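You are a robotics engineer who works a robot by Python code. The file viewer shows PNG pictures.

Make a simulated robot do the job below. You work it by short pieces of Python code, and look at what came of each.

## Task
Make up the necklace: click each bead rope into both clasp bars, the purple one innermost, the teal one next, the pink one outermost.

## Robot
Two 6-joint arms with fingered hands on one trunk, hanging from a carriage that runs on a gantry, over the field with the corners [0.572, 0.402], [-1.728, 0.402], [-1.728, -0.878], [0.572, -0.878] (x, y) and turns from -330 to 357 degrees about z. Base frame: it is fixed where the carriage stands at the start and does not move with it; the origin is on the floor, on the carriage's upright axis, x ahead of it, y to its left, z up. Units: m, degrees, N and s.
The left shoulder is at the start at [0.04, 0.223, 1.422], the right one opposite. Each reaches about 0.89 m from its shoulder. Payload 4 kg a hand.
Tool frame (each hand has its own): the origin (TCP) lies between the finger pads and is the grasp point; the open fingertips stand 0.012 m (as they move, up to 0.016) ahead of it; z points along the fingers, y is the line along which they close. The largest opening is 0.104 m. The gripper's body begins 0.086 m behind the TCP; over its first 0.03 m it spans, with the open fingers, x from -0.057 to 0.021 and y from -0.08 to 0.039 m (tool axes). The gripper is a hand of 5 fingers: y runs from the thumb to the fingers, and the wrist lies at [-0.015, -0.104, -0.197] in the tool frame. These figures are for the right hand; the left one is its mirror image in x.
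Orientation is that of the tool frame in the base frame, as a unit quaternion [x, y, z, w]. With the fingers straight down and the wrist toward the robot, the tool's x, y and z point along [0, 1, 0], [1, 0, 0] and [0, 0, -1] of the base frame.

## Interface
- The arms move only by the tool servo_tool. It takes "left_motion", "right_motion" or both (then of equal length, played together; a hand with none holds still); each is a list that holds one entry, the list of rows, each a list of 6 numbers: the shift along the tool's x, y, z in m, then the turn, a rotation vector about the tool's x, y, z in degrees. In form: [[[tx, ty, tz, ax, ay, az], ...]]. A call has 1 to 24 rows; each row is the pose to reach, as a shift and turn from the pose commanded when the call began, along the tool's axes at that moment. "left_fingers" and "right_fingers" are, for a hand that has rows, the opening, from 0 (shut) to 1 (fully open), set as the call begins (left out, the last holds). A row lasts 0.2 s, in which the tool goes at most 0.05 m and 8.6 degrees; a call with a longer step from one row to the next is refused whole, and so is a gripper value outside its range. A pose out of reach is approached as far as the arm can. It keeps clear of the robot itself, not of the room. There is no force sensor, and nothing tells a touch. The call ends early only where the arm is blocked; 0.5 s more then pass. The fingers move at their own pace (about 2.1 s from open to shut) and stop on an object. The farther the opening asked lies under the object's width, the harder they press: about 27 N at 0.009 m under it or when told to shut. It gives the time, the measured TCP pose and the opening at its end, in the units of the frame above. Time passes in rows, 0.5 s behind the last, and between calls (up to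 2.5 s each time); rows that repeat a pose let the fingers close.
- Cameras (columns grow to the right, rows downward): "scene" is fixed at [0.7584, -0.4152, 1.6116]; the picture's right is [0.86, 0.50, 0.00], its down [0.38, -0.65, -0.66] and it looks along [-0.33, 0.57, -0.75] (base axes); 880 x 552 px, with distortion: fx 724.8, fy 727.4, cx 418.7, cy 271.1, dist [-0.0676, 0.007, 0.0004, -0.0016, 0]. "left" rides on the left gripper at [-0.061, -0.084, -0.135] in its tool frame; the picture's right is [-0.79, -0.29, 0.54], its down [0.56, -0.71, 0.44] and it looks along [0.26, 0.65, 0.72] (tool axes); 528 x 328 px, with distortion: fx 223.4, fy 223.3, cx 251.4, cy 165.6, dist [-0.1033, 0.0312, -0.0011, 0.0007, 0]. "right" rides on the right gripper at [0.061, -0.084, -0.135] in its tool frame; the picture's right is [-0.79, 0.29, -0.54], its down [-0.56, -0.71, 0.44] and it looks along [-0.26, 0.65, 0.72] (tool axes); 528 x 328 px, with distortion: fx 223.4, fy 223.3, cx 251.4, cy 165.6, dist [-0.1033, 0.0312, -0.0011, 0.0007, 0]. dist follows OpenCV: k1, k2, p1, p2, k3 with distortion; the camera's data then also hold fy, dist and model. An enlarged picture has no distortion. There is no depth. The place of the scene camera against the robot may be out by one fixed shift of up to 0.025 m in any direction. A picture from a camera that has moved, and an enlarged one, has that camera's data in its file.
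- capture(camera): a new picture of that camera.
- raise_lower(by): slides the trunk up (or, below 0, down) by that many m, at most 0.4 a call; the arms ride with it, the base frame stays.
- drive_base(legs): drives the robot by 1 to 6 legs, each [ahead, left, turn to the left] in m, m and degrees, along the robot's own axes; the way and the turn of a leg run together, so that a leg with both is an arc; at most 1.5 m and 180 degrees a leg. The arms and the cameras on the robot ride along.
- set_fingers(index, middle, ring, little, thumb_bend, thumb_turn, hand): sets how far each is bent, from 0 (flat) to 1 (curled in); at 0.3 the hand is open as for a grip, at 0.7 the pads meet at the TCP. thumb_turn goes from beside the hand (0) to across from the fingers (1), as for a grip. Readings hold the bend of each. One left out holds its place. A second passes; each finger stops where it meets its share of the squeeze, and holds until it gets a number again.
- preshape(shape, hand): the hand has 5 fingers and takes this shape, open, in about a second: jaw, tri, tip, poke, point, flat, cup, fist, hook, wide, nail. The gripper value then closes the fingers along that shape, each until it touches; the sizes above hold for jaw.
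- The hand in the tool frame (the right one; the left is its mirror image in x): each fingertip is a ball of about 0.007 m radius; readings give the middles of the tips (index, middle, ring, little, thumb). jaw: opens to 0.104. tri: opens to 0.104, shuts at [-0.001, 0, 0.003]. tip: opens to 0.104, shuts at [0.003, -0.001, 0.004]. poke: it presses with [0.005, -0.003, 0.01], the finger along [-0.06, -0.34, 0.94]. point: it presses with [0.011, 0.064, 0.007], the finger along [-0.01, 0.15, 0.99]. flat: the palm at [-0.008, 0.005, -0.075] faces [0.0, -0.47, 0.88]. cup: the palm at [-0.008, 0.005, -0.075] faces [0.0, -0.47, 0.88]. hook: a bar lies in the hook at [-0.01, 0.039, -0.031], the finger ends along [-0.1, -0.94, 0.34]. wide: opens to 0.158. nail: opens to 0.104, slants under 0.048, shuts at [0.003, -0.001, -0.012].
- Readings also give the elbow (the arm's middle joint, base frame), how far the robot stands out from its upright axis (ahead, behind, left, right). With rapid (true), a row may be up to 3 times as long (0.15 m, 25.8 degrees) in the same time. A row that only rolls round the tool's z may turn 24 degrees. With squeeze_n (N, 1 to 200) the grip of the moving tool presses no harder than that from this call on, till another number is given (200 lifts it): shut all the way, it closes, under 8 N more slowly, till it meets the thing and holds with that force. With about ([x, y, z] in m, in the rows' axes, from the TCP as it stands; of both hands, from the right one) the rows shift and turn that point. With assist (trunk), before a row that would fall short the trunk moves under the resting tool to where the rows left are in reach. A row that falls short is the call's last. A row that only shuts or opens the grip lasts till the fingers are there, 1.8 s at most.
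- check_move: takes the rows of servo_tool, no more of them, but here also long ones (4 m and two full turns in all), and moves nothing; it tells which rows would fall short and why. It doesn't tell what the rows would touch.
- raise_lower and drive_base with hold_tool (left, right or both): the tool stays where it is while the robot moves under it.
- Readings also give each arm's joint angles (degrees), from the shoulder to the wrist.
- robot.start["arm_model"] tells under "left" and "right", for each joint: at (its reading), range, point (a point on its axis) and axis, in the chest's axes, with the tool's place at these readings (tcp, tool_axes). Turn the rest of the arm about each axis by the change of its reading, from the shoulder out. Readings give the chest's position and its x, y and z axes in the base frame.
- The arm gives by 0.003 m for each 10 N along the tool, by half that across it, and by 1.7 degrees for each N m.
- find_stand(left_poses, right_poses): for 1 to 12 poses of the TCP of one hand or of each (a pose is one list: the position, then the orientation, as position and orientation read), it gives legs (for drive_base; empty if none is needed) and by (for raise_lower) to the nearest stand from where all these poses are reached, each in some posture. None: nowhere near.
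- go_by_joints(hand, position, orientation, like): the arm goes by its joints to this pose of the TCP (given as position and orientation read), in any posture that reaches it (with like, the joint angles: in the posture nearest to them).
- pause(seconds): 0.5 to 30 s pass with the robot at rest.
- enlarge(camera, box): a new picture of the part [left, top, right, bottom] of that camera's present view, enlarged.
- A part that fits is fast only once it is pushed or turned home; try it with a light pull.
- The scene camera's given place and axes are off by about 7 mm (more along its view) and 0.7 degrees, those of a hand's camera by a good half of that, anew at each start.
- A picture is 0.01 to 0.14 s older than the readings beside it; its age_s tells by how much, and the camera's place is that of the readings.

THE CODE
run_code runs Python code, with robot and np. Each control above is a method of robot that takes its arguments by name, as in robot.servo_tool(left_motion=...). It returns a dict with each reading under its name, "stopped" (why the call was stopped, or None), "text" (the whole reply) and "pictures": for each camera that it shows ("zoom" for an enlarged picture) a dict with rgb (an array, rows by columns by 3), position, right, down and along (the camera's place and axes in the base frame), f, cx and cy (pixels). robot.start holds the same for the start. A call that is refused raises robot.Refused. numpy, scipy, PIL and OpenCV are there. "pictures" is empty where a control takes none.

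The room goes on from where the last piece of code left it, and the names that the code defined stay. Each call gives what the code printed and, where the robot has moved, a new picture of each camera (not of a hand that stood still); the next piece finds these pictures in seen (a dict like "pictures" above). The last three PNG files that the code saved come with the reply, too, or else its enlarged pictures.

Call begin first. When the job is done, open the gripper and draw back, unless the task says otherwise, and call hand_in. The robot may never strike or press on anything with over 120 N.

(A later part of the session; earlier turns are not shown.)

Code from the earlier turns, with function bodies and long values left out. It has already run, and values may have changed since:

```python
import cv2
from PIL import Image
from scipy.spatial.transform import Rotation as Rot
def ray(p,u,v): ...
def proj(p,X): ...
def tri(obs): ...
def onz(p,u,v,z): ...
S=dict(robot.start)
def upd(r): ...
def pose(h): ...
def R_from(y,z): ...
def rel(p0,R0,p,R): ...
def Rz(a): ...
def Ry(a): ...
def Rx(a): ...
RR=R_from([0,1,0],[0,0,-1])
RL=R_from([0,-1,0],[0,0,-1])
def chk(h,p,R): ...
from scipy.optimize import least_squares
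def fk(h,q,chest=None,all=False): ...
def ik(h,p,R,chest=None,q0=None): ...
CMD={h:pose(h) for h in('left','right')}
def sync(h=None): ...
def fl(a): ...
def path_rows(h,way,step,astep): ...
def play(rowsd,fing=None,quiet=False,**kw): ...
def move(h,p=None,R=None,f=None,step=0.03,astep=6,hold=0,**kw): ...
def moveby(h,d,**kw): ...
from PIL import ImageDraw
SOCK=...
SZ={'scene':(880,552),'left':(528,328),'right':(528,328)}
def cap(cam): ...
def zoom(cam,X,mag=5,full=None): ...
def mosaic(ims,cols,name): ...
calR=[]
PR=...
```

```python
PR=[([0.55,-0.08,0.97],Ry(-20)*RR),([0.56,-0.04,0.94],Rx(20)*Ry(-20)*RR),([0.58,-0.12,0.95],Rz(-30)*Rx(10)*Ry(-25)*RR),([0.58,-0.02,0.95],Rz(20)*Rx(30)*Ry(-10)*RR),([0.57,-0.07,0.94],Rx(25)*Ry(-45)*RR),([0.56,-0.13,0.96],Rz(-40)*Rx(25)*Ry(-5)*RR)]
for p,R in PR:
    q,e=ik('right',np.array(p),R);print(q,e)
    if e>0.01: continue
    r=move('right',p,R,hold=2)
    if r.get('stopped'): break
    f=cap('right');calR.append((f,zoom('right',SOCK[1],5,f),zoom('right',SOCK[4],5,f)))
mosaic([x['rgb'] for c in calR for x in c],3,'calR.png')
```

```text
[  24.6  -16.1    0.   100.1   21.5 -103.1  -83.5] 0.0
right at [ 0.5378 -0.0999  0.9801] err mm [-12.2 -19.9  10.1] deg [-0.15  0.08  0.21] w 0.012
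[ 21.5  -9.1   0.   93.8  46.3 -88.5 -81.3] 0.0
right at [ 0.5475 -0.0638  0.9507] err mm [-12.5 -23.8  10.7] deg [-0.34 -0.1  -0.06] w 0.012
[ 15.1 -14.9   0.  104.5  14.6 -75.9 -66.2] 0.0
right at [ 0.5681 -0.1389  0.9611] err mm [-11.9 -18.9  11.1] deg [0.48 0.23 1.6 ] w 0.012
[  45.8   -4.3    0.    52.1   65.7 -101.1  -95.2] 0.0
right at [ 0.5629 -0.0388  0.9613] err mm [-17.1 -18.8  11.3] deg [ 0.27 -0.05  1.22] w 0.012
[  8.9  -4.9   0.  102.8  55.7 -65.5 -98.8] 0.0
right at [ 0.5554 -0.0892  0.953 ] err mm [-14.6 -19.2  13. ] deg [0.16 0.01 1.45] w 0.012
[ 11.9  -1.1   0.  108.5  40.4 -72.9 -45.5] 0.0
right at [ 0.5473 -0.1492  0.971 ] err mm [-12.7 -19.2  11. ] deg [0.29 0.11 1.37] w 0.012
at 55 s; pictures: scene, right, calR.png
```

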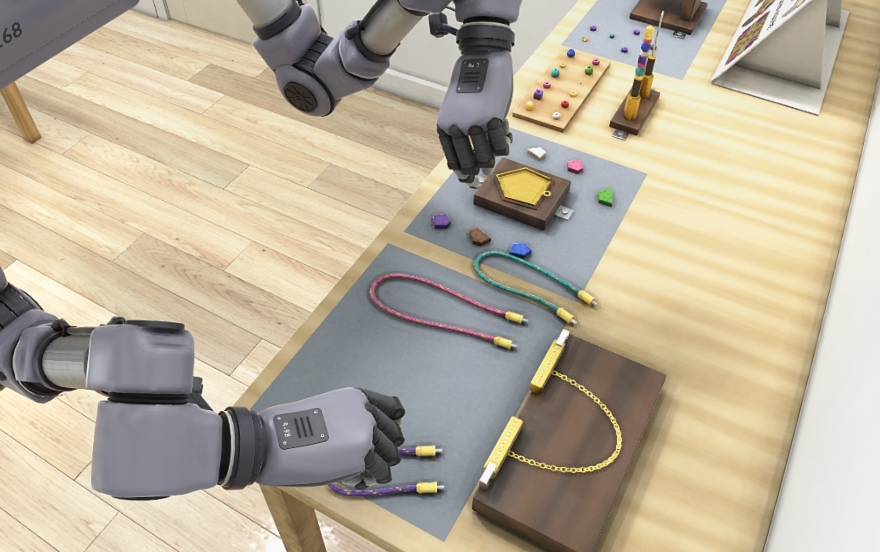

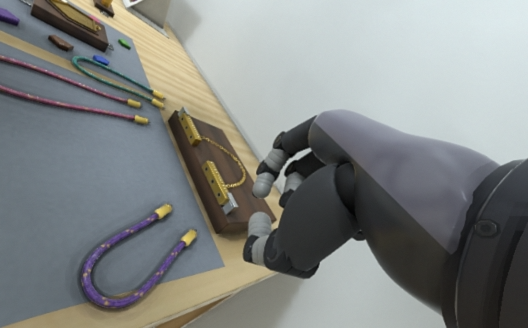

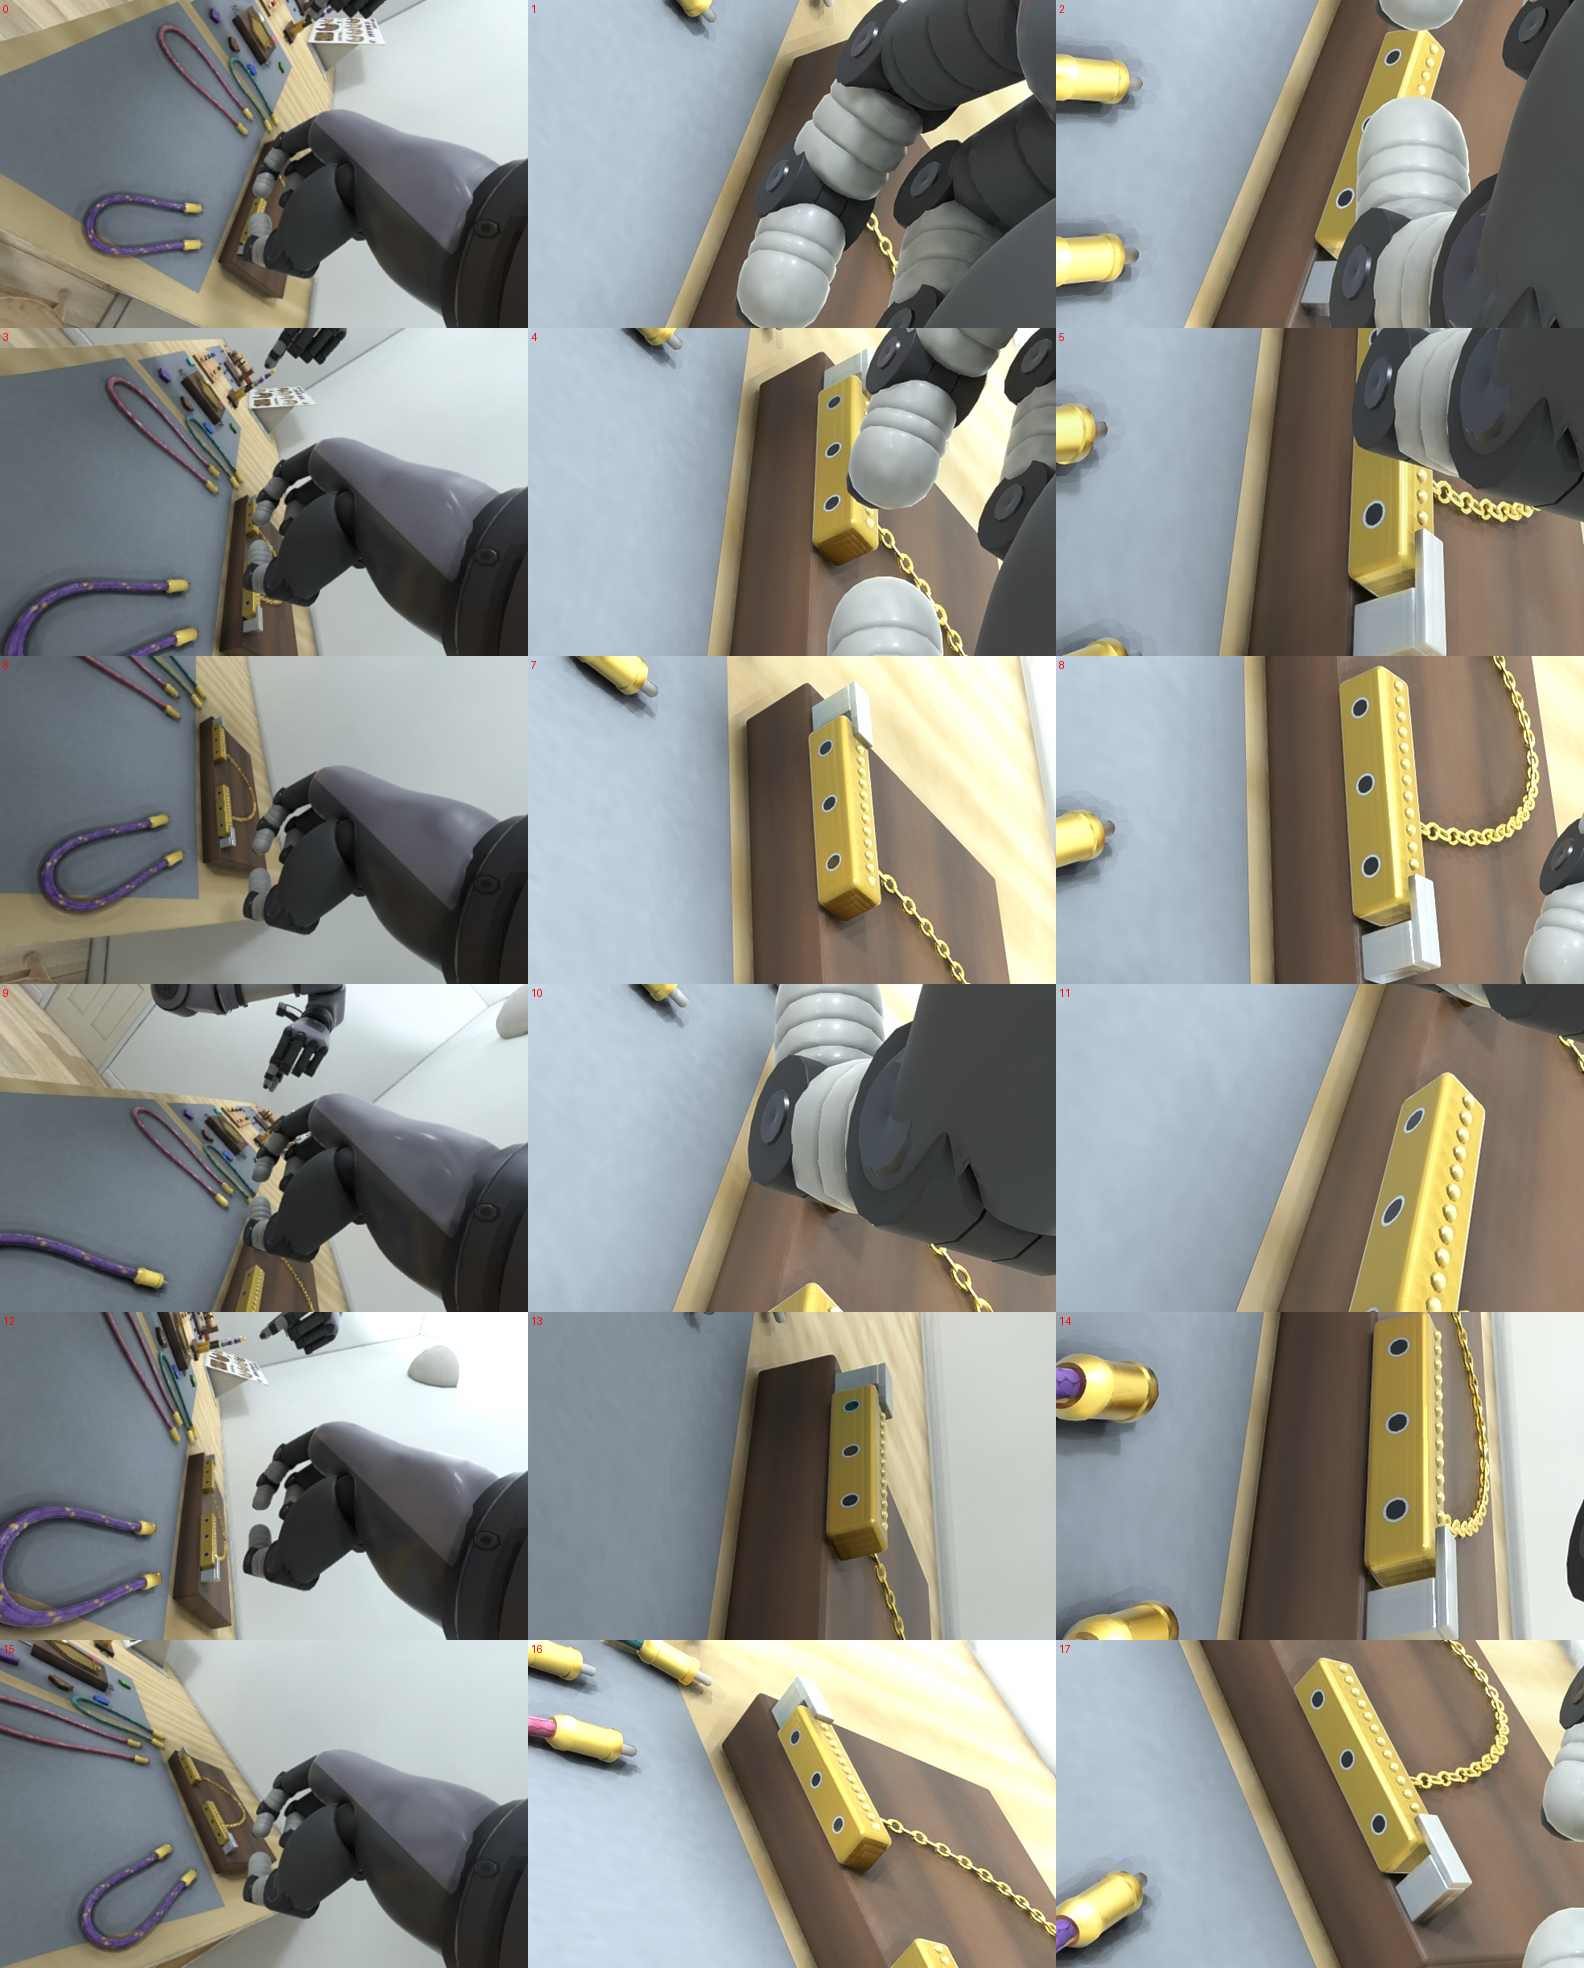

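```python
print(r['text']); print([k for k in r.keys()])
sync()
p0,R0=CMD['right']
r=move('right',[0.55,-0.10,0.98],Rx(10)*Ry(-20)*RR,hold=2)
print(r['text'])
```

```text
clock: 55.3
left_position: [0.4794, 0.2009, 1.0297]
left_orientation: [0.985, 0.002, 0.174, 0.001]
left_width: 0.0122
left_shape: tip
left_bend: [0.66, 0.93, 0.95, 0.96, 0.65, 1.0]
left_fingertips: [[-0.0072, 0.012, 0.0037], [0.0094, -0.0042, -0.0475], [0.026, -0.0073, -0.0551], [0.0417, -0.0089, -0.0617], [-0.0005, -0.0139, 0.0033]]
left_joint angles: [18.3, 10.8, 0.0, 123.9, 52.3, -110.6, -64.8]
left_elbow: [0.1731, 0.2887, 1.0189]
right_position: [0.5473, -0.1492, 0.971]
right_orientation: [0.332, 0.917, 0.192, 0.11]
right_width: 0.012
right_shape: nail
right_bend: [0.73, 0.93, 0.95, 0.96, 0.5, 1.0]
right_fingertips: [[0.0062, 0.0122, -0.0125], [-0.0105, -0.0038, -0.0468], [-0.0256, -0.007, -0.0549], [-0.042, -0.0105, -0.0617], [0.0018, -0.0131, -0.013]]
right_joint angles: [10.8, 4.0, 0.0, 111.7, 45.6, -73.9, -43.4]
right_elbow: [0.1353, -0.2458, 0.9995]
right joints allow a turn about the tool's z of: [30.0, -70.0]
trunk travel left (down, up): [-0.585, 0.215]
robot x, y, heading: [-0.0035, 0.0045, -0.0]
stands out: [0.589, 0.094, 0.362, 0.341]
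chest position: [0.0003, -0.0003, 1.3308]
chest axes: [[1.0, 0.0, 0.0], [0.0, 1.0, 0.0001], [0.0, -0.0001, 1.0]]
['stopped', 'text', 'clock', 'left_position', 'left_orientation', 'left_width', 'left_shape', 'left_bend', 'left_fingertips', 'left_joint angles', 'left_elbow', 'right_position', 'right_orientation', 'right_width', 'right_shape', 'right_bend', 'right_fingertips', 'right_joint angles', 'right_elbow', "right joints allow a turn about the tool's z of", 'trunk travel left (down, up)', 'robot x, y, heading', 'stands out', 'chest position', 'chest axes', 'pictures']
right at [ 0.5493 -0.0999  0.9791] err mm [-0.7  0.1 -0.9] deg [ 0.22 -0.13  0.16] w 0.012
clock: 57.2
left_position: [0.4794, 0.2003, 1.0297]
left_orientation: [0.985, 0.002, 0.174, 0.001]
left_width: 0.0122
left_shape: tip
left_bend: [0.66, 0.93, 0.95, 0.96, 0.65, 1.0]
left_fingertips: [[-0.0072, 0.012, 0.0037], [0.0094, -0.0042, -0.0475], [0.026, -0.0073, -0.0551], [0.0417, -0.0089, -0.0617], [-0.0005, -0.0139, 0.0033]]
left_joint angles: [18.3, 10.8, 0.0, 123.9, 52.3, -110.6, -64.8]
left_elbow: [0.1731, 0.2887, 1.0189]
right_position: [0.5493, -0.0999, 0.9791]
right_orientation: [0.014, 0.981, 0.088, 0.174]
right_width: 0.012
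right_shape: nail
right_bend: [0.73, 0.93, 0.95, 0.96, 0.5, 1.0]
right_fingertips: [[0.0062, 0.0122, -0.0125], [-0.0105, -0.0038, -0.0468], [-0.0256, -0.007, -0.0549], [-0.042, -0.0105, -0.0617], [0.0018, -0.0131, -0.013]]
right_joint angles: [23.0, -5.6, 0.0, 103.2, 41.7, -99.6, -76.7]
right_elbow: [0.2008, -0.1909, 1.0274]
right joints allow a turn about the tool's z of: [30.0, -20.0]
trunk travel left (down, up): [-0.585, 0.215]
robot x, y, heading: [-0.0035, 0.0045, -0.0]
stands out: [0.588, 0.094, 0.362, 0.288]
chest position: [0.0002, -0.0006, 1.3308]
chest axes: [[1.0, 0.0, -0.0001], [0.0, 1.0, -0.0002], [0.0001, 0.0002, 1.0]]
at 57 s; pictures: scene, right
```

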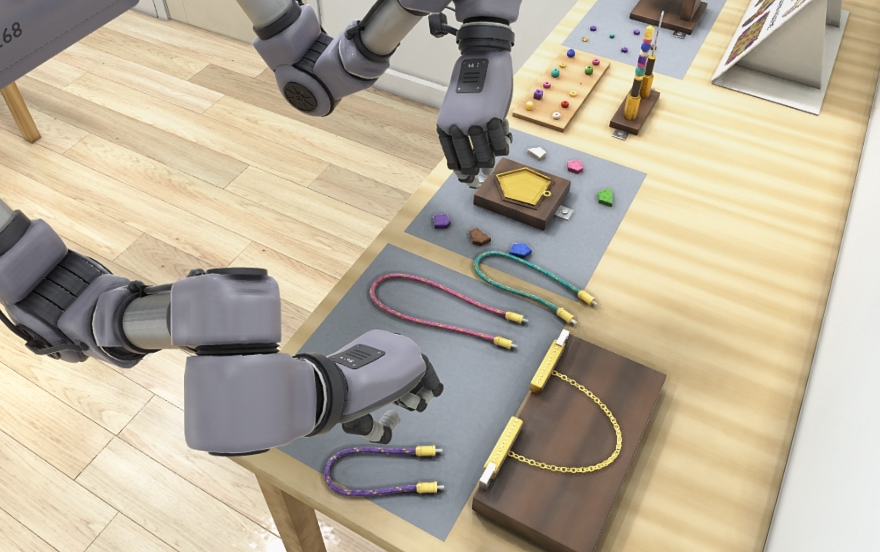

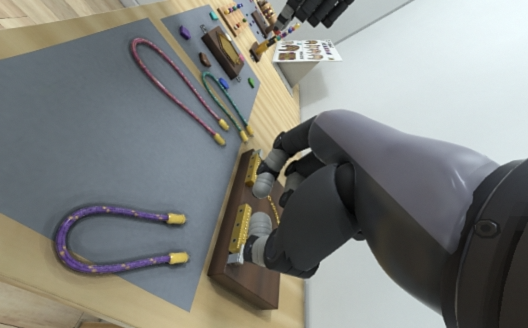

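```python
def extra(r):
    keys=set(r.keys());out=[]
    for l in r['text'].split('\n'):
        if l.split(':')[0] not in keys: out.append(l)
    return out
class Short(Exception): pass
def play(rowsd,fing=None,quiet=False,check=True,**kw):
    n=max(len(v) for v in rowsd.values())
    for h in rowsd: rowsd[h]=rowsd[h]+[rowsd[h][-1]]*(n-len(rowsd[h]))
    for s in range(0,n,24):
        args={}
        for h,rows in rowsd.items():
            p0,R0=CMD[h]
            args[h+'_motion']=[[fl(rel(p0,R0,p,R)) for p,R in rows[s:s+24]]]
        if check:
            t=robot.check_move(**args)['text']
            if 'fall short' in t: raise Short(t)
        args.update(kw)
        for h in rowsd:
            if fing and h in fing and s==0: args[h+'_fingers']=float(fing[h])
        r=upd(robot.servo_tool(**args))
        bad=bool(r.get('stopped'));ex=extra(r)
        if ex: print('EXTRA',ex)
        for h,rows in rowsd.items():
            CMD[h]=rows[min(s+24,n)-1]
            p,R=pose(h);e=p-CMD[h][0];ea=np.degrees((R*CMD[h][1].inv()).as_rotvec())
            if np.linalg.norm(e)>0.007: bad=True
            if not quiet or bad: print(h,'at',p,'err mm',(e*1000).round(1),'deg',ea.round(2),'w',S[h+'_width'])
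        if bad:
            print(r['text']);sync();raise Short('stopped or off track')
    return r
for p,R in [([0.59,-0.05,0.95],Rz(-15)*Rx(20)*Ry(-30)*RR),([0.61,-0.02,0.93],Rx(20)*Ry(-20)*RR),([0.61,-0.10,0.93],Rx(10)*Ry(-10)*RR)]:
    try: move('right',p,R,hold=2)
    except Short as e: print(e);continue
    f=cap('right');calR.append((f,zoom('right',SOCK[1],5,f),zoom('right',SOCK[4],5,f)))
move('right',[0.52,-0.24,1.0],Rx(10)*Ry(-20)*RR)
calL=[]
PL=[([0.57,0.14,0.97],Rx(-10)*Ry(-20)*RL),([0.57,0.13,0.95],Rz(30)*Rx(-15)*Ry(-25)*RL),([0.57,0.09,0.94],Rx(-25)*Ry(-45)*RL),([0.56,0.16,0.96],Rz(40)*Rx(-25)*Ry(-5)*RL),([0.59,0.06,0.95],Rz(15)*Rx(-20)*Ry(-30)*RL),([0.62,0.05,0.93],Rx(-20)*Ry(-20)*RL),([0.62,0.13,0.93],Rx(-10)*Ry(-10)*RL),([0.61,0.10,0.96],Rz(-20)*Rx(-25)*Ry(-25)*RL)]
for p,R in PL:
    try: move('left',p,R,hold=2)
    except Short as e: print(e);continue
    f=cap('left');calL.append((f,zoom('left',SOCK[1],5,f),zoom('left',SOCK[4],5,f)))
mosaic([x['rgb'] for c in calL+calR[6:] for x in c[1:]],4,'calL.png')
```

```text
right hand would fall short: row 3, 4, 5, 6 (row 3: the arm would meet the robot's body; short by 0.01 m and 3.0 degrees; another posture of the arm reaches the last pose; with assist the robot looks for a place from which the rows are in reach)
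right fingertips at the last pose, as now bent (base frame): [[0.58, -0.037, 0.96], [0.57, -0.065, 0.991], [0.577, -0.075, 1.004], [0.585, -0.085, 1.016], [0.578, -0.064, 0.955]]
right at [ 0.6104 -0.0188  0.9278] err mm [ 0.4  1.2 -2.2] deg [ 0.02  0.24 -0.05] w 0.012
right at [ 0.6095 -0.0992  0.9301] err mm [-0.5  0.8  0.1] deg [-0.21 -0.03  0.05] w 0.012
right at [ 0.5192 -0.2418  1.0013] err mm [-0.8 -1.8  1.3] deg [-0.21 -0.   -0.02] w 0.012
left at [0.5701 0.139  0.9702] err mm [ 0.1 -1.   0.2] deg [ 0.15  0.19 -0.36] w 0.0122
left at [0.5694 0.1316 0.9503] err mm [-0.6  1.6  0.3] deg [ 0.35 -0.   -0.13] w 0.0122
left at [0.5694 0.0907 0.9415] err mm [-0.6  0.7  1.5] deg [-0.01 -0.04  0.02] w 0.0122
left at [0.5609 0.1592 0.9617] err mm [ 0.9 -0.8  1.7] deg [ 0.   -0.14 -0.02] w 0.0122
left hand would fall short: row 5, 6, 7 (row 5: the arm would meet the robot's body; short by 0.017 m and 5.0 degrees; another posture of the arm reaches the last pose; with assist the robot looks for a place from which the rows are in reach)
left fingertips at the last pose, as now bent (base frame): [[0.59, 0.045, 0.948], [0.571, 0.074, 0.992], [0.578, 0.084, 1.005], [0.586, 0.093, 1.018], [0.588, 0.071, 0.943]]
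left at [0.6197 0.0503 0.9297] err mm [-0.3  0.3 -0.3] deg [ 0.38  0.12 -0.09] w 0.0122
left at [0.6188 0.1306 0.9302] err mm [-1.2  0.6  0.2] deg [ 0.34 -0.03 -0.15] w 0.0122
left at [0.6117 0.099  0.9602] err mm [ 1.7 -1.   0.2] deg [-0.11  0.05 -0.1 ] w 0.0122
at 74 s; pictures: scene, right, left
```

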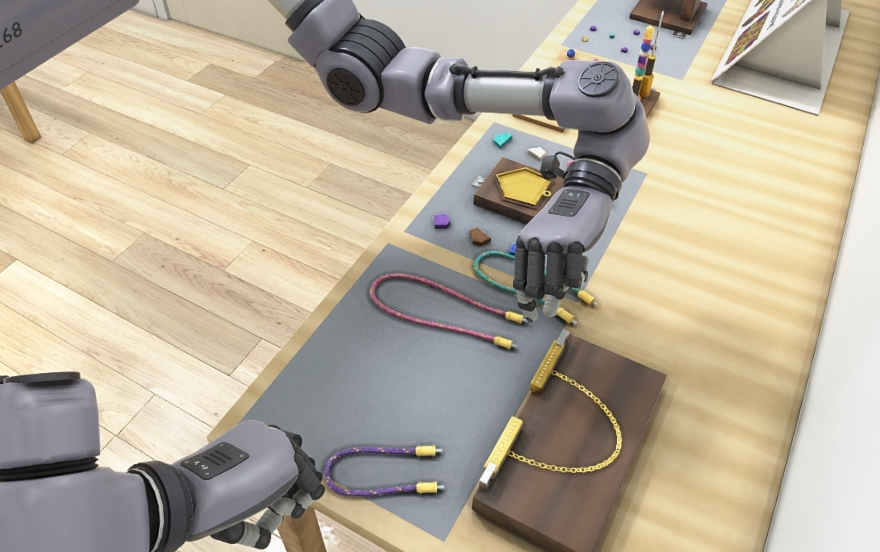

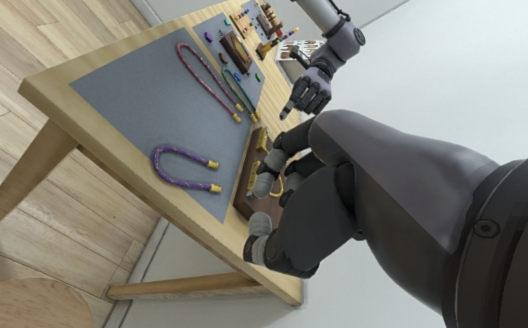

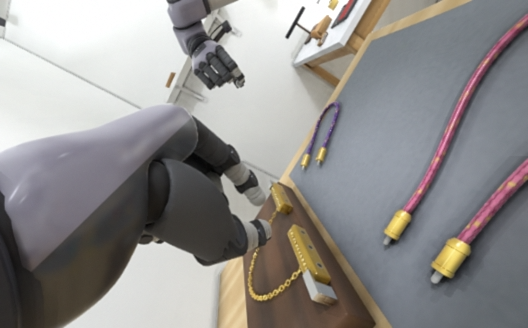

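```python
def blobs(p):
    im=p['rgb'];hsv=cv2.cvtColor(im,cv2.COLOR_RGB2HSV)
    gold=((hsv[...,0]>14)&(hsv[...,0]<32)&(hsv[...,1]>95)&(hsv[...,2]>70)).astype(np.uint8)
    cs,hi=cv2.findContours(gold,cv2.RETR_CCOMP,cv2.CHAIN_APPROX_NONE);out=[]
    for c,hh in zip(cs,hi[0] if hi is not None else []):
        if hh[3]<0 or len(c)<15: continue
        a=cv2.contourArea(c)
        if a<60 or a>4000: continue
        (u,v),(d1,d2),ang=cv2.fitEllipse(c)
        if abs(a/(np.pi*d1*d2/4)-1)>0.08 or d1/d2<0.25: continue
        if hsv[int(v),int(u),2]>150: continue
        out.append((u,v,d1,d2))
    return out
OBS=[];ims=[]
for vi,c in enumerate(calR+calL):
    for z in c[1:]:
        im=z['rgb'].copy();bl=blobs(z);P=[proj(z,s) for s in SOCK]
        for b in bl:
            d=[np.linalg.norm(q-b[:2]) for q in P];k=int(np.argmin(d))
            cv2.circle(im,(int(b[0]),int(b[1])),3,(255,0,0),-1);cv2.putText(im,str(k),(int(b[0])-35,int(b[1])),0,.6,(255,0,0),2)
            OBS.append((vi,z,k,b))
        for q in P:
            if abs(q).max()<2000: cv2.circle(im,(int(q[0]),int(q[1])),3,(0,255,0),-1)
        ims.append(cv2.resize(im,(396,246)))
mosaic(ims,4,'det.png');print(len(OBS))
```

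```text
86
at 74 s; pictures: det.png
```

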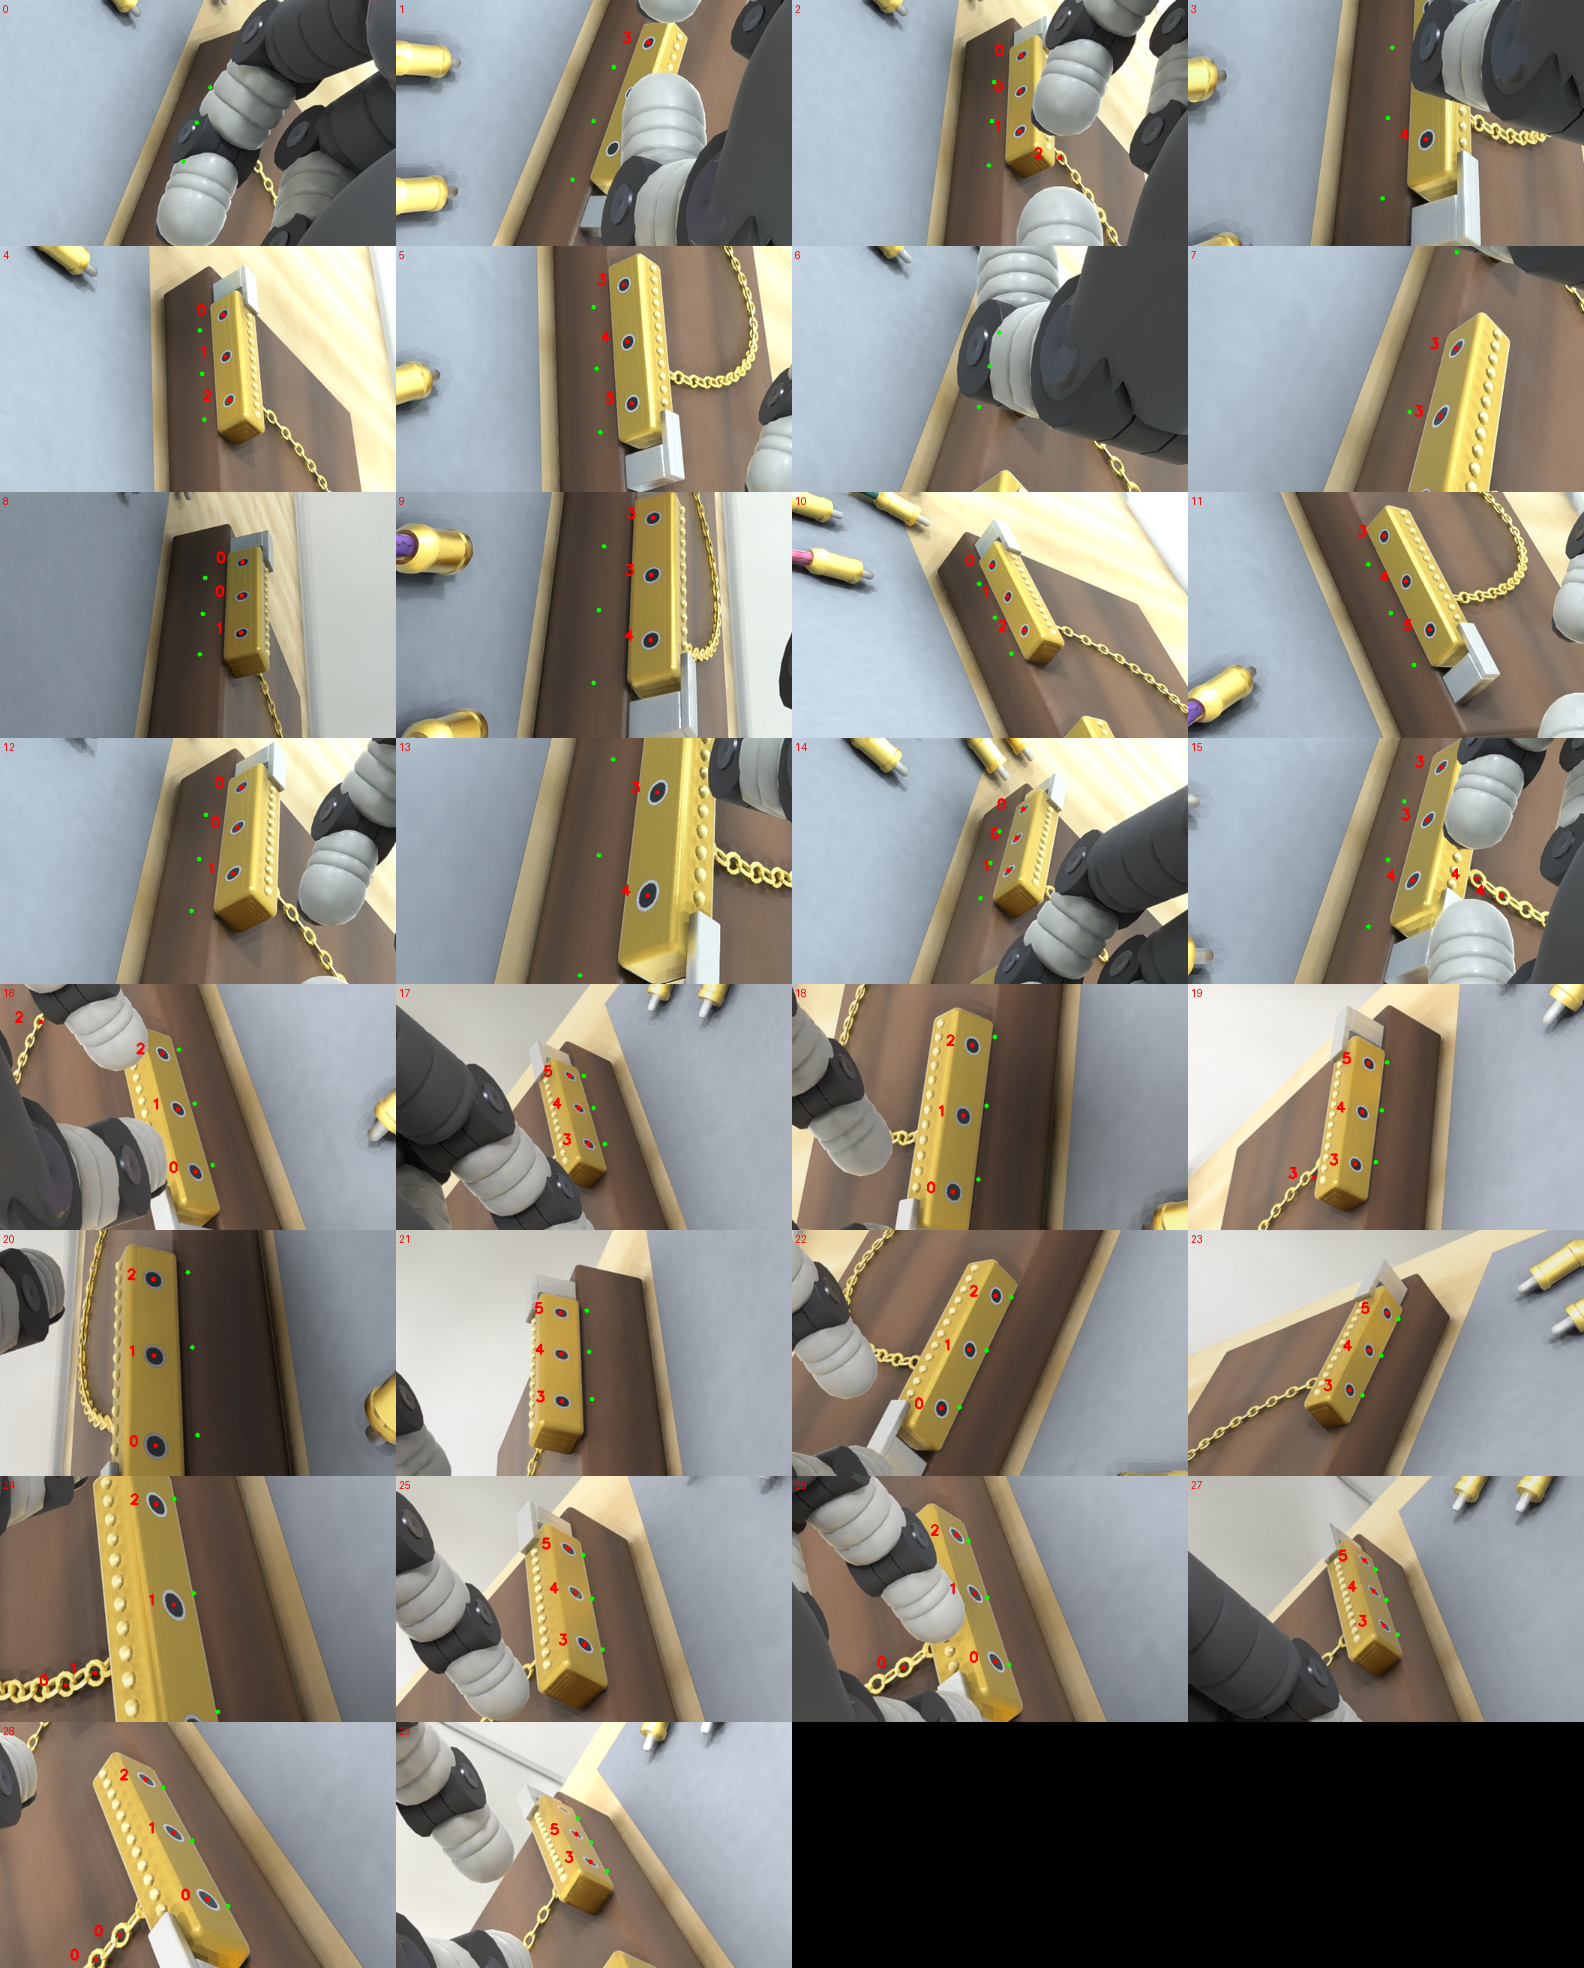

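```python
COR={'left':np.zeros(6),'right':np.zeros(6),'scene':np.zeros(6)}
def corr(p,c=None,n=None):
    c=COR[p['cam']] if c is None else c
    M=np.c_[p['right'],p['down'],p['along']];U,_,Vt=np.linalg.svd(M);M=U@Vt
    pos=np.array(p['position'])+M@c[:3];M2=M@Rot.from_rotvec(c[3:]).as_matrix()
    if n is not None:
        Rn=Rot.from_rotvec(n[3:]).as_matrix();t=p['tool'][0]
        pos=t+Rn@(pos-t)+n[:3];M2=Rn@M2
    q=dict(p);q['position']=pos;q['right'],q['down'],q['along']=M2.T
    return q
def socks(s):
    x,y,z,yaw,sp,gap=s;u=np.array([-np.sin(yaw),np.cos(yaw),0])
    return np.array([[x,y,z]+u*k for k in (gap/2+2*sp,gap/2+sp,gap/2,-gap/2,-gap/2-sp,-gap/2-2*sp)])
def ba(obs,nv,x0=None):
    def f(x):
        sk=socks(x[:6]);C={'right':x[6:12],'left':x[12:18]};N=x[18:].reshape(-1,6);res=[]
        for vi,z,k,b in obs:
            res+=list((proj(corr(z,C[z['cam']],N[vi]),sk[k])-b[:2])/0.7)
        res+=list((x[6:18].reshape(2,6)/[.004,.004,.004,.007,.007,.007]).ravel())
        res+=list((N/[.0006,.0006,.0006,.002,.002,.002]).ravel())
        return np.array(res)
    if x0 is None: x0=np.r_[0.632,0.015,0.878,0,0.025,0.073,np.zeros(12+6*nv)]
    s=least_squares(f,x0,loss='soft_l1',x_scale=0.001,max_nfev=40)
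    return s
nv=len(calR)+len(calL)
good=[o for o in OBS if (o[0] in (2,5) or (o[0]>=8 and o[0]!=14)) and np.linalg.norm(proj(o[1],SOCK[o[2]])-o[3][:2])<75]
s=ba(good,nv);x=s.x;print(x[:18])
sk=socks(x[:6]);C={'right':x[6:12],'left':x[12:18]}
good=[]
for vi,z,k,b in OBS:
    zz=corr(z,C[z['cam']]);d=[np.linalg.norm(proj(zz,q)-b[:2]) for q in sk];k=int(np.argmin(d))
    if d[k]<20: good.append((vi,z,k,b))
print(len(good))
s=ba(good,nv,x);x=s.x;print(x[:18]);print('rms px',np.sqrt(np.mean(s.fun[:2*len(good)]**2))*.7)
N=x[18:].reshape(-1,6);print((N[:,:3]*1000).round(1),np.degrees(N[:,3:]).round(2))
cov=np.linalg.inv(s.jac.T@s.jac);print('sd',np.sqrt(np.diag(cov))[:18]*1000)
COR['right']=x[6:12];COR['left']=x[12:18];SOCK=socks(x[:6]);print(SOCK)
print('rim dia',[round(b[3]*np.linalg.norm(SOCK[k]-z['position'])/z['f']*1000,1) for vi,z,k,b in good][:20])
```

```text
[ 0.6262  0.0214  0.8872 -0.001   0.024   0.0722 -0.0032 -0.0016 -0.0074  0.0021 -0.0016  0.0043  0.002  -0.002   0.0015  0.0009 -0.0041 -0.0003]
76
[ 0.6259  0.0221  0.8873 -0.0031  0.024   0.0722 -0.0047 -0.0026 -0.0074 -0.0004 -0.0008  0.0054  0.0018 -0.0013  0.001   0.0021 -0.0033  0.0005]
rms px 0.10717658201775507
[[ 0.1 -0.1 -0. ]
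 [ 0.6 -0.9 -0.3]
 [ 0.1  0.4  1.1]
 [-0.2 -0.3 -0.7]
 [-0.1  0.7  0.1]
 [ 0.3 -0.2  0.5]
 [-0.3 -0.  -0.2]
 [-0.3  0.1 -0.1]
 [-0.7  0.  -0.3]
 [-0.   0.3  0.5]
 [ 0.   0.9 -0.3]
 [ 0.4 -0.3  0.1]
 [ 0.7 -0.2  0.3]
 [-0.3  0.1 -0.2]
 [-0.1 -0.3  0. ]] [[-0.01 -0.   -0.01]
 [-0.03 -0.   -0.08]
 [ 0.03 -0.02  0.03]
 [-0.02  0.03 -0.01]
 [-0.05 -0.    0.01]
 [ 0.02 -0.03 -0.  ]
 [ 0.01  0.01  0.  ]
 [ 0.    0.01  0.01]
 [ 0.03  0.04 -0.07]
 [-0.   -0.01 -0.04]
 [-0.1   0.01  0.03]
 [ 0.03 -0.02  0.03]
 [-0.02 -0.01  0.05]
 [ 0.03  0.01 -0.06]
 [ 0.01  0.    0.01]]
sd [0.8025 0.7108 0.9173 2.9317 0.1104 0.3469 1.1443 1.2131 1.0301 3.1377 2.587  2.7449 1.0599 1.1319 1.2077 3.2692 2.6226 2.5014]
[[ 0.6262  0.1061  0.8873]
 [ 0.6261  0.0821  0.8873]
 [ 0.626   0.0581  0.8873]
 [ 0.6258 -0.014   0.8873]
 [ 0.6257 -0.038   0.8873]
 [ 0.6256 -0.062   0.8873]]
rim dia [np.float64(7.1), np.float64(6.9), np.float64(7.0), np.float64(6.9), np.float64(8.2), np.float64(7.4), np.float64(7.7), np.float64(7.8), np.float64(6.9), np.float64(6.9), np.float64(7.0), np.float64(9.3), np.float64(8.7), np.float64(6.9), np.float64(7.1), np.float64(7.1), np.float64(7.6), np.float64(7.4), np.float64(7.2), np.float64(7.2)]
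at 74 s; pictures: none, as the robot has not moved
```

```python
fl_=cap('left');fr_=cap('right');fs_=cap('scene')
za=zoom('left',[0.566,0.113,0.857],6,fl_);zb=zoom('left',[0.562,0.157,0.857],5,fl_)
zc=zoom('right',[0.566,0.135,0.857],6,fr_)
zd=zoom('right',[0.575,-0.09,0.857],6,fr_);ze=zoom('left',[0.575,-0.09,0.857],6,fl_)
zf=zoom('right',[0.61,0.1,0.96],6,fr_)
def grid(p,s=1.5,st=50):
    im=Image.fromarray(p['rgb']);W,H=im.size;im=im.resize((int(W*s),int(H*s)),Image.LANCZOS);d=ImageDraw.Draw(im)
    for u in range(0,W,st):
        d.line([(u*s,0),(u*s,6)],fill=(255,0,0));d.text((u*s+2,7),str(u),fill=(255,0,0))
    for v in range(st,H,st):
        d.line([(0,v*s),(6,v*s)],fill=(255,0,0));d.text((8,v*s-4),str(v),fill=(255,0,0))
    return im
mosaic([x['rgb'] for x in (za,zb,zc,zd,ze,zf)],2,'caps.png')
```

```text
at 74 s; pictures: caps.png
```

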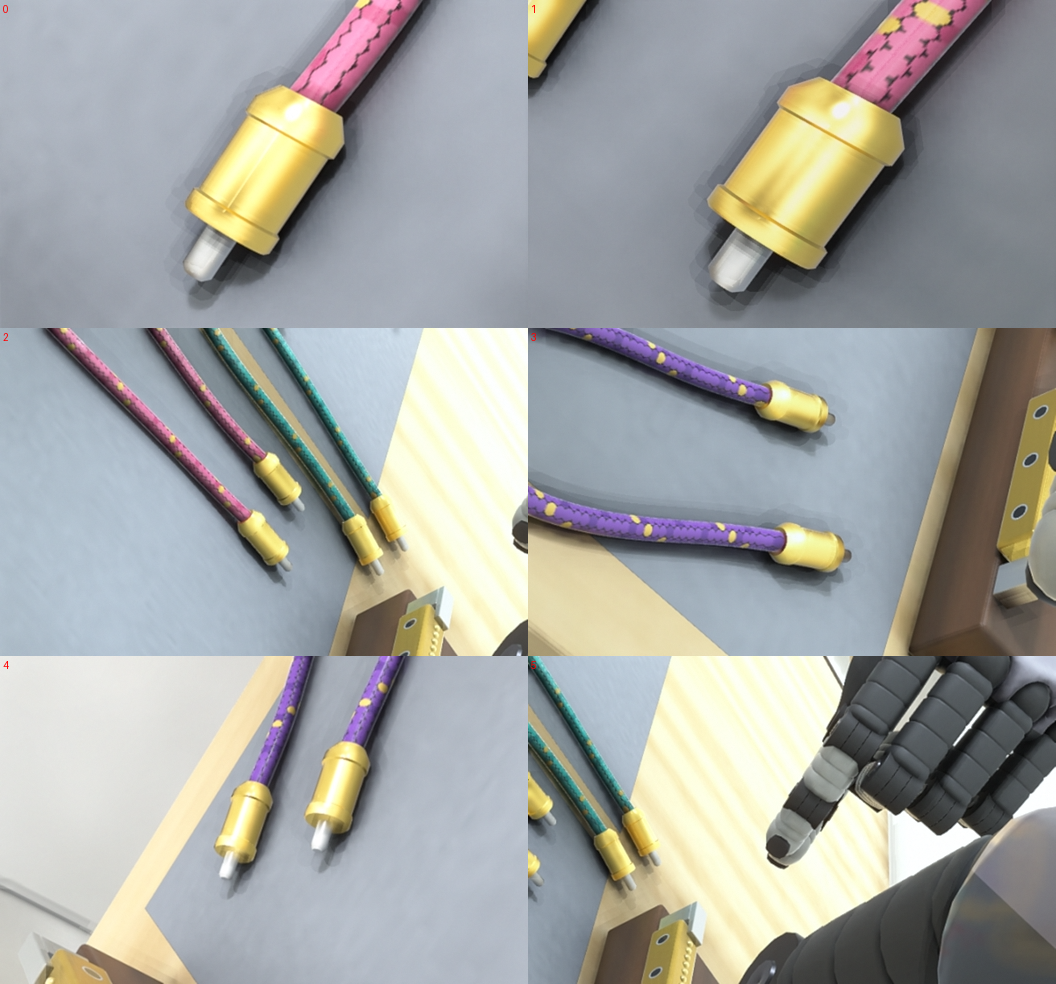

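```python
def T(*obs): return tri([(corr(p),u,v) for p,u,v in obs])
P={}
P['pinkR_tip']=T((za,197,270),(zc,288,240));P['pinkR_rear']=T((za,312,100),(zc,247,188))
P['pinkL_tip']=T((zb,200,281),(zc,301,180));P['pinkL_rear']=T((zb,337,97),(zc,262,129))
P['purL_tip']=T((zd,304,92),(ze,319,189));P['purL_rear']=T((zd,237,67),(ze,351,90))
P['purR_tip']=T((zd,320,227),(ze,226,218));P['purR_rear']=T((zd,252,213),(ze,257,130))
for k,v in P.items(): print(k,v)
for k in('pinkR','pinkL','purL','purR'): print(k,np.linalg.norm(P[k+'_tip'][0]-P[k+'_rear'][0]))
# mat corner
print(T((zd,729-528,655-328),(ze,146,908-656)))
zs1=zoom('scene',[0.57,-0.08,0.857],6,fs_);zs2=zoom('scene',[0.61,0.15,0.857],5,fs_);zs3=zoom('scene',[0.63,0.02,0.887],3.3,fs_)
mosaic([zs1['rgb'],zs2['rgb'],zs3['rgb']],2,'sc.png')
```

```text
pinkR_tip (array([0.5829, 0.1129, 0.8545]), [0.0007, 0.0007])
pinkR_rear (array([0.5541, 0.1107, 0.8552]), [0.001, 0.001])
pinkL_tip (array([0.5786, 0.1572, 0.8545]), [0.0007, 0.0007])
pinkL_rear (array([0.5495, 0.1548, 0.8553]), [0.001, 0.001])
purL_tip (array([ 0.5693, -0.0594,  0.8551]), [0.0011, 0.0011])
purL_rear (array([ 0.5442, -0.0739,  0.8554]), [0.0012, 0.0012])
purR_tip (array([ 0.592 , -0.0969,  0.8552]), [0.001, 0.001])
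purR_rear (array([ 0.5674, -0.112 ,  0.8552]), [0.0013, 0.0013])
pinkR 0.028890201983984523
pinkL 0.029176050623021917
purL 0.02899889165810587
purR 0.028825693111489088
(array([ 0.6006, -0.1347,  0.8429]), [0.0208, 0.0208])
at 74 s; pictures: sc.png
```

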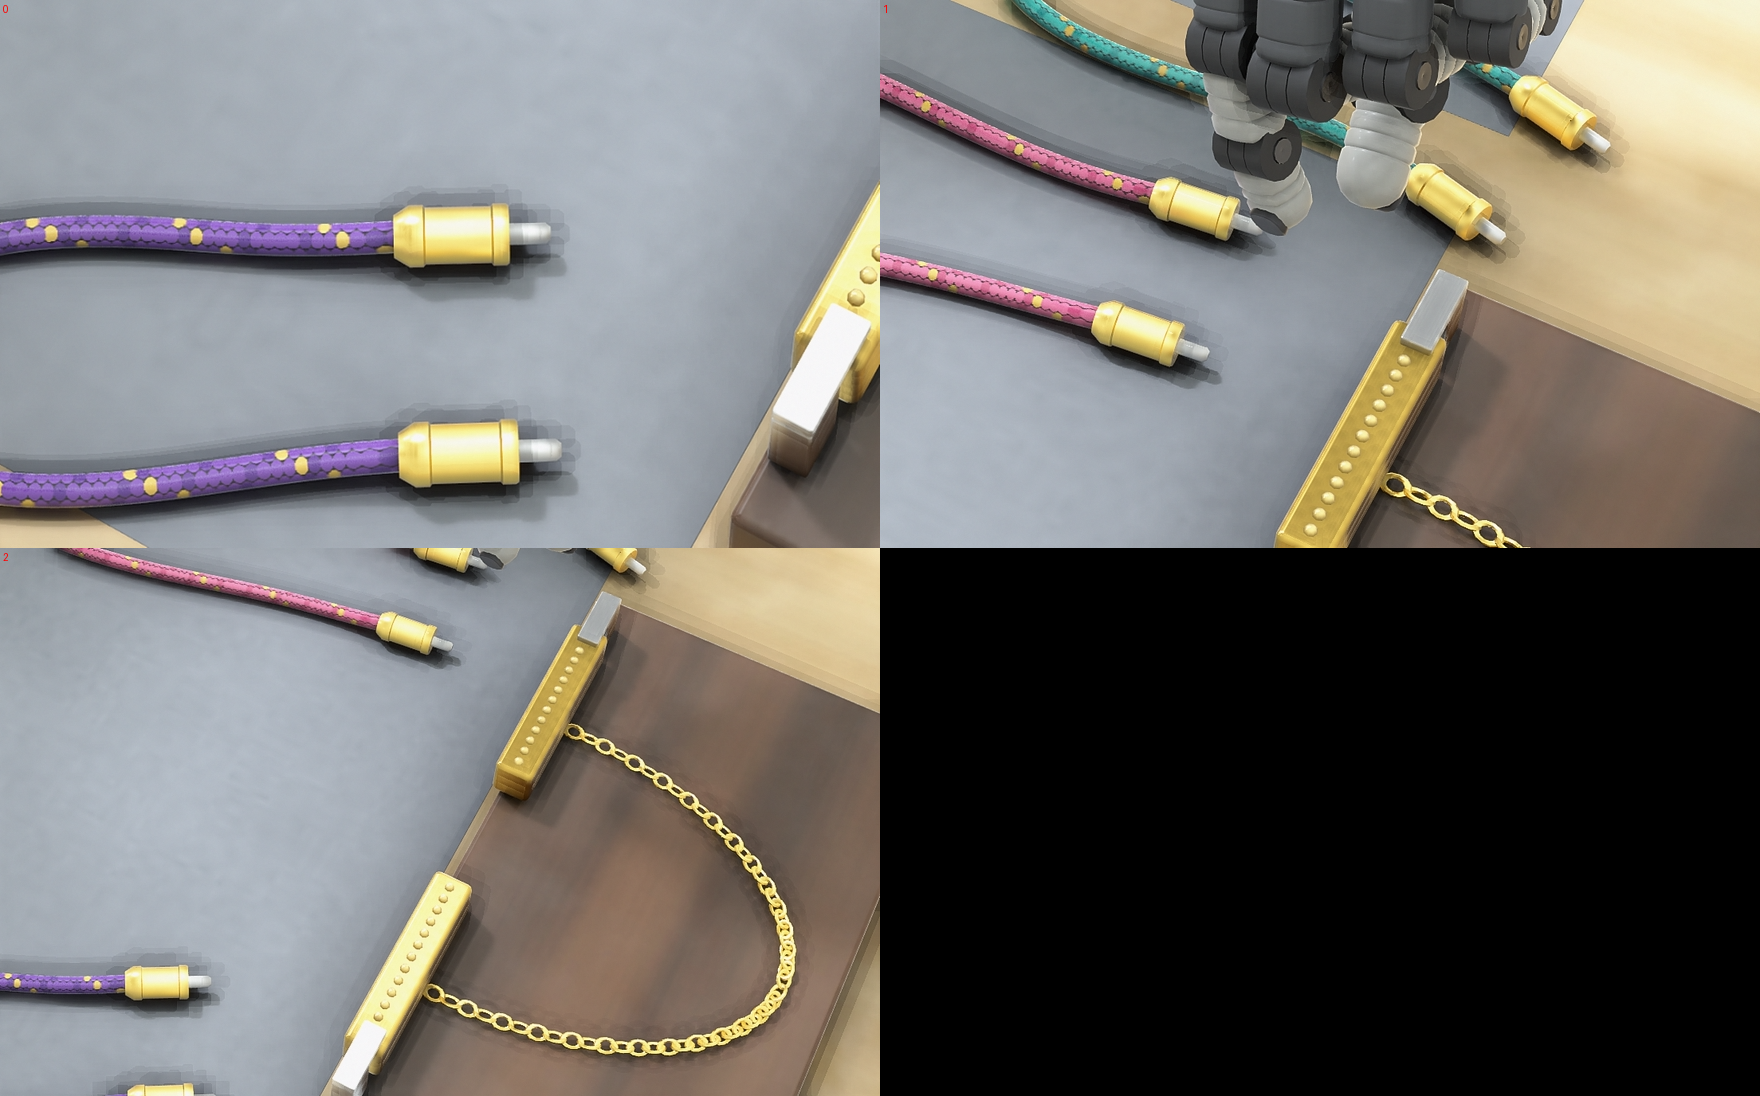

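```python
SO=[(zs1,'purL_tip',550,234),(zs1,'purL_rear',393,238),(zs1,'purR_tip',561,450),(zs1,'purR_rear',398,456),(zs2,'pinkR_tip',328,354),(zs2,'pinkR_rear',214,319),(zs2,'pinkL_rear',272,194)]
def f(c):
    res=[]
    for z,k,u,v in SO: res+=list((proj(corr(z,c),P[k][0])-[u,v])/3)
    return np.r_[res,c/[.015,.015,.015,.012,.012,.012]]
s=least_squares(f,np.zeros(6),x_scale=.001);COR['scene']=s.x;print(s.x,s.fun[:14]*3)
move('left',[0.58,0.12,1.0],Rz(75)*Ry(-10)*RL,f=0.115)
fr_=cap('right')
z1=zoom('right',CMD['left'][0]+[0,0,0.025],5,fr_)
print(S['left_fingertips'],S['left_width'])
upd(robot.preshape(shape='nail',hand='left'));move('left',f=0.115,hold=8)
z2=zoom('right',CMD['left'][0]+[0,0,0.025],5,fr_)
print(S['left_fingertips'],S['left_width'])
upd(robot.preshape(shape='tri',hand='left'));move('left',f=0.115,hold=8)
z3=zoom('right',CMD['left'][0]+[0,0,0.025],5,fr_)
print(S['left_fingertips'],S['left_width'])
ims=[]
for z in (z1,z2,z3):
    im=cv2.resize(z['rgb'],None,fx=2,fy=2,interpolation=cv2.INTER_CUBIC);p,R=pose('left');zz=corr(z)
    for yy in (-.04,-.02,0,.02,.04):
        for zt in (-.06,-.04,-.02,0,.02):
            u=proj(zz,p+R.apply([-0.004,yy,zt]))*2;cv2.circle(im,(int(u[0]),int(u[1])),3,(255,0,0) if (yy==0 and zt==0) else (0,200,0),-1)
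    ims.append(im)
mosaic(ims,2,'shape.png')
```

```text
[-0.0083  0.0026  0.0159  0.0087  0.0009  0.0143] [-3.4409  1.1195  1.9097 -2.1608 -2.7928  0.9047  3.917   0.2364 -4.5969  3.4051  3.3823 -1.9533  1.7041 -1.6906]
Traceback (most recent call last):
  File "code17", line 8, in <module>
    move('left',[0.58,0.12,1.0],Rz(75)*Ry(-10)*RL,f=0.115)
    ~~~~^^^^^^^^^^^^^^^^^^^^^^^^^^^^^^^^^^^^^^^^^^^^^^^^^^
  File "code6", line 38, in move
    return play({h:rows},None if f is None else {h:f},**kw)
  File "code12", line 18, in play
    if 'fall short' in t: raise Short(t)
                          ^^^^^^^^^^^^^^
Short: left hand would fall short: row 11, 12, 13, 14, 15, 16 (row 11: the arm would meet the robot's body; short by 0.004 m and 7.0 degrees; no clear posture reaches the last pose from here; it does with the tool turned by [13.0, 7.0, 2.0] degrees about the base axes; with assist the robot looks for a place from which the rows are in reach)
left fingertips at the last pose, as now bent (base frame): [[0.59, 0.11, 0.995], [0.577, 0.122, 1.049], [0.578, 0.136, 1.059], [0.58, 0.151, 1.069], [0.567, 0.123, 0.998]]
at 74 s; pictures: scene
```

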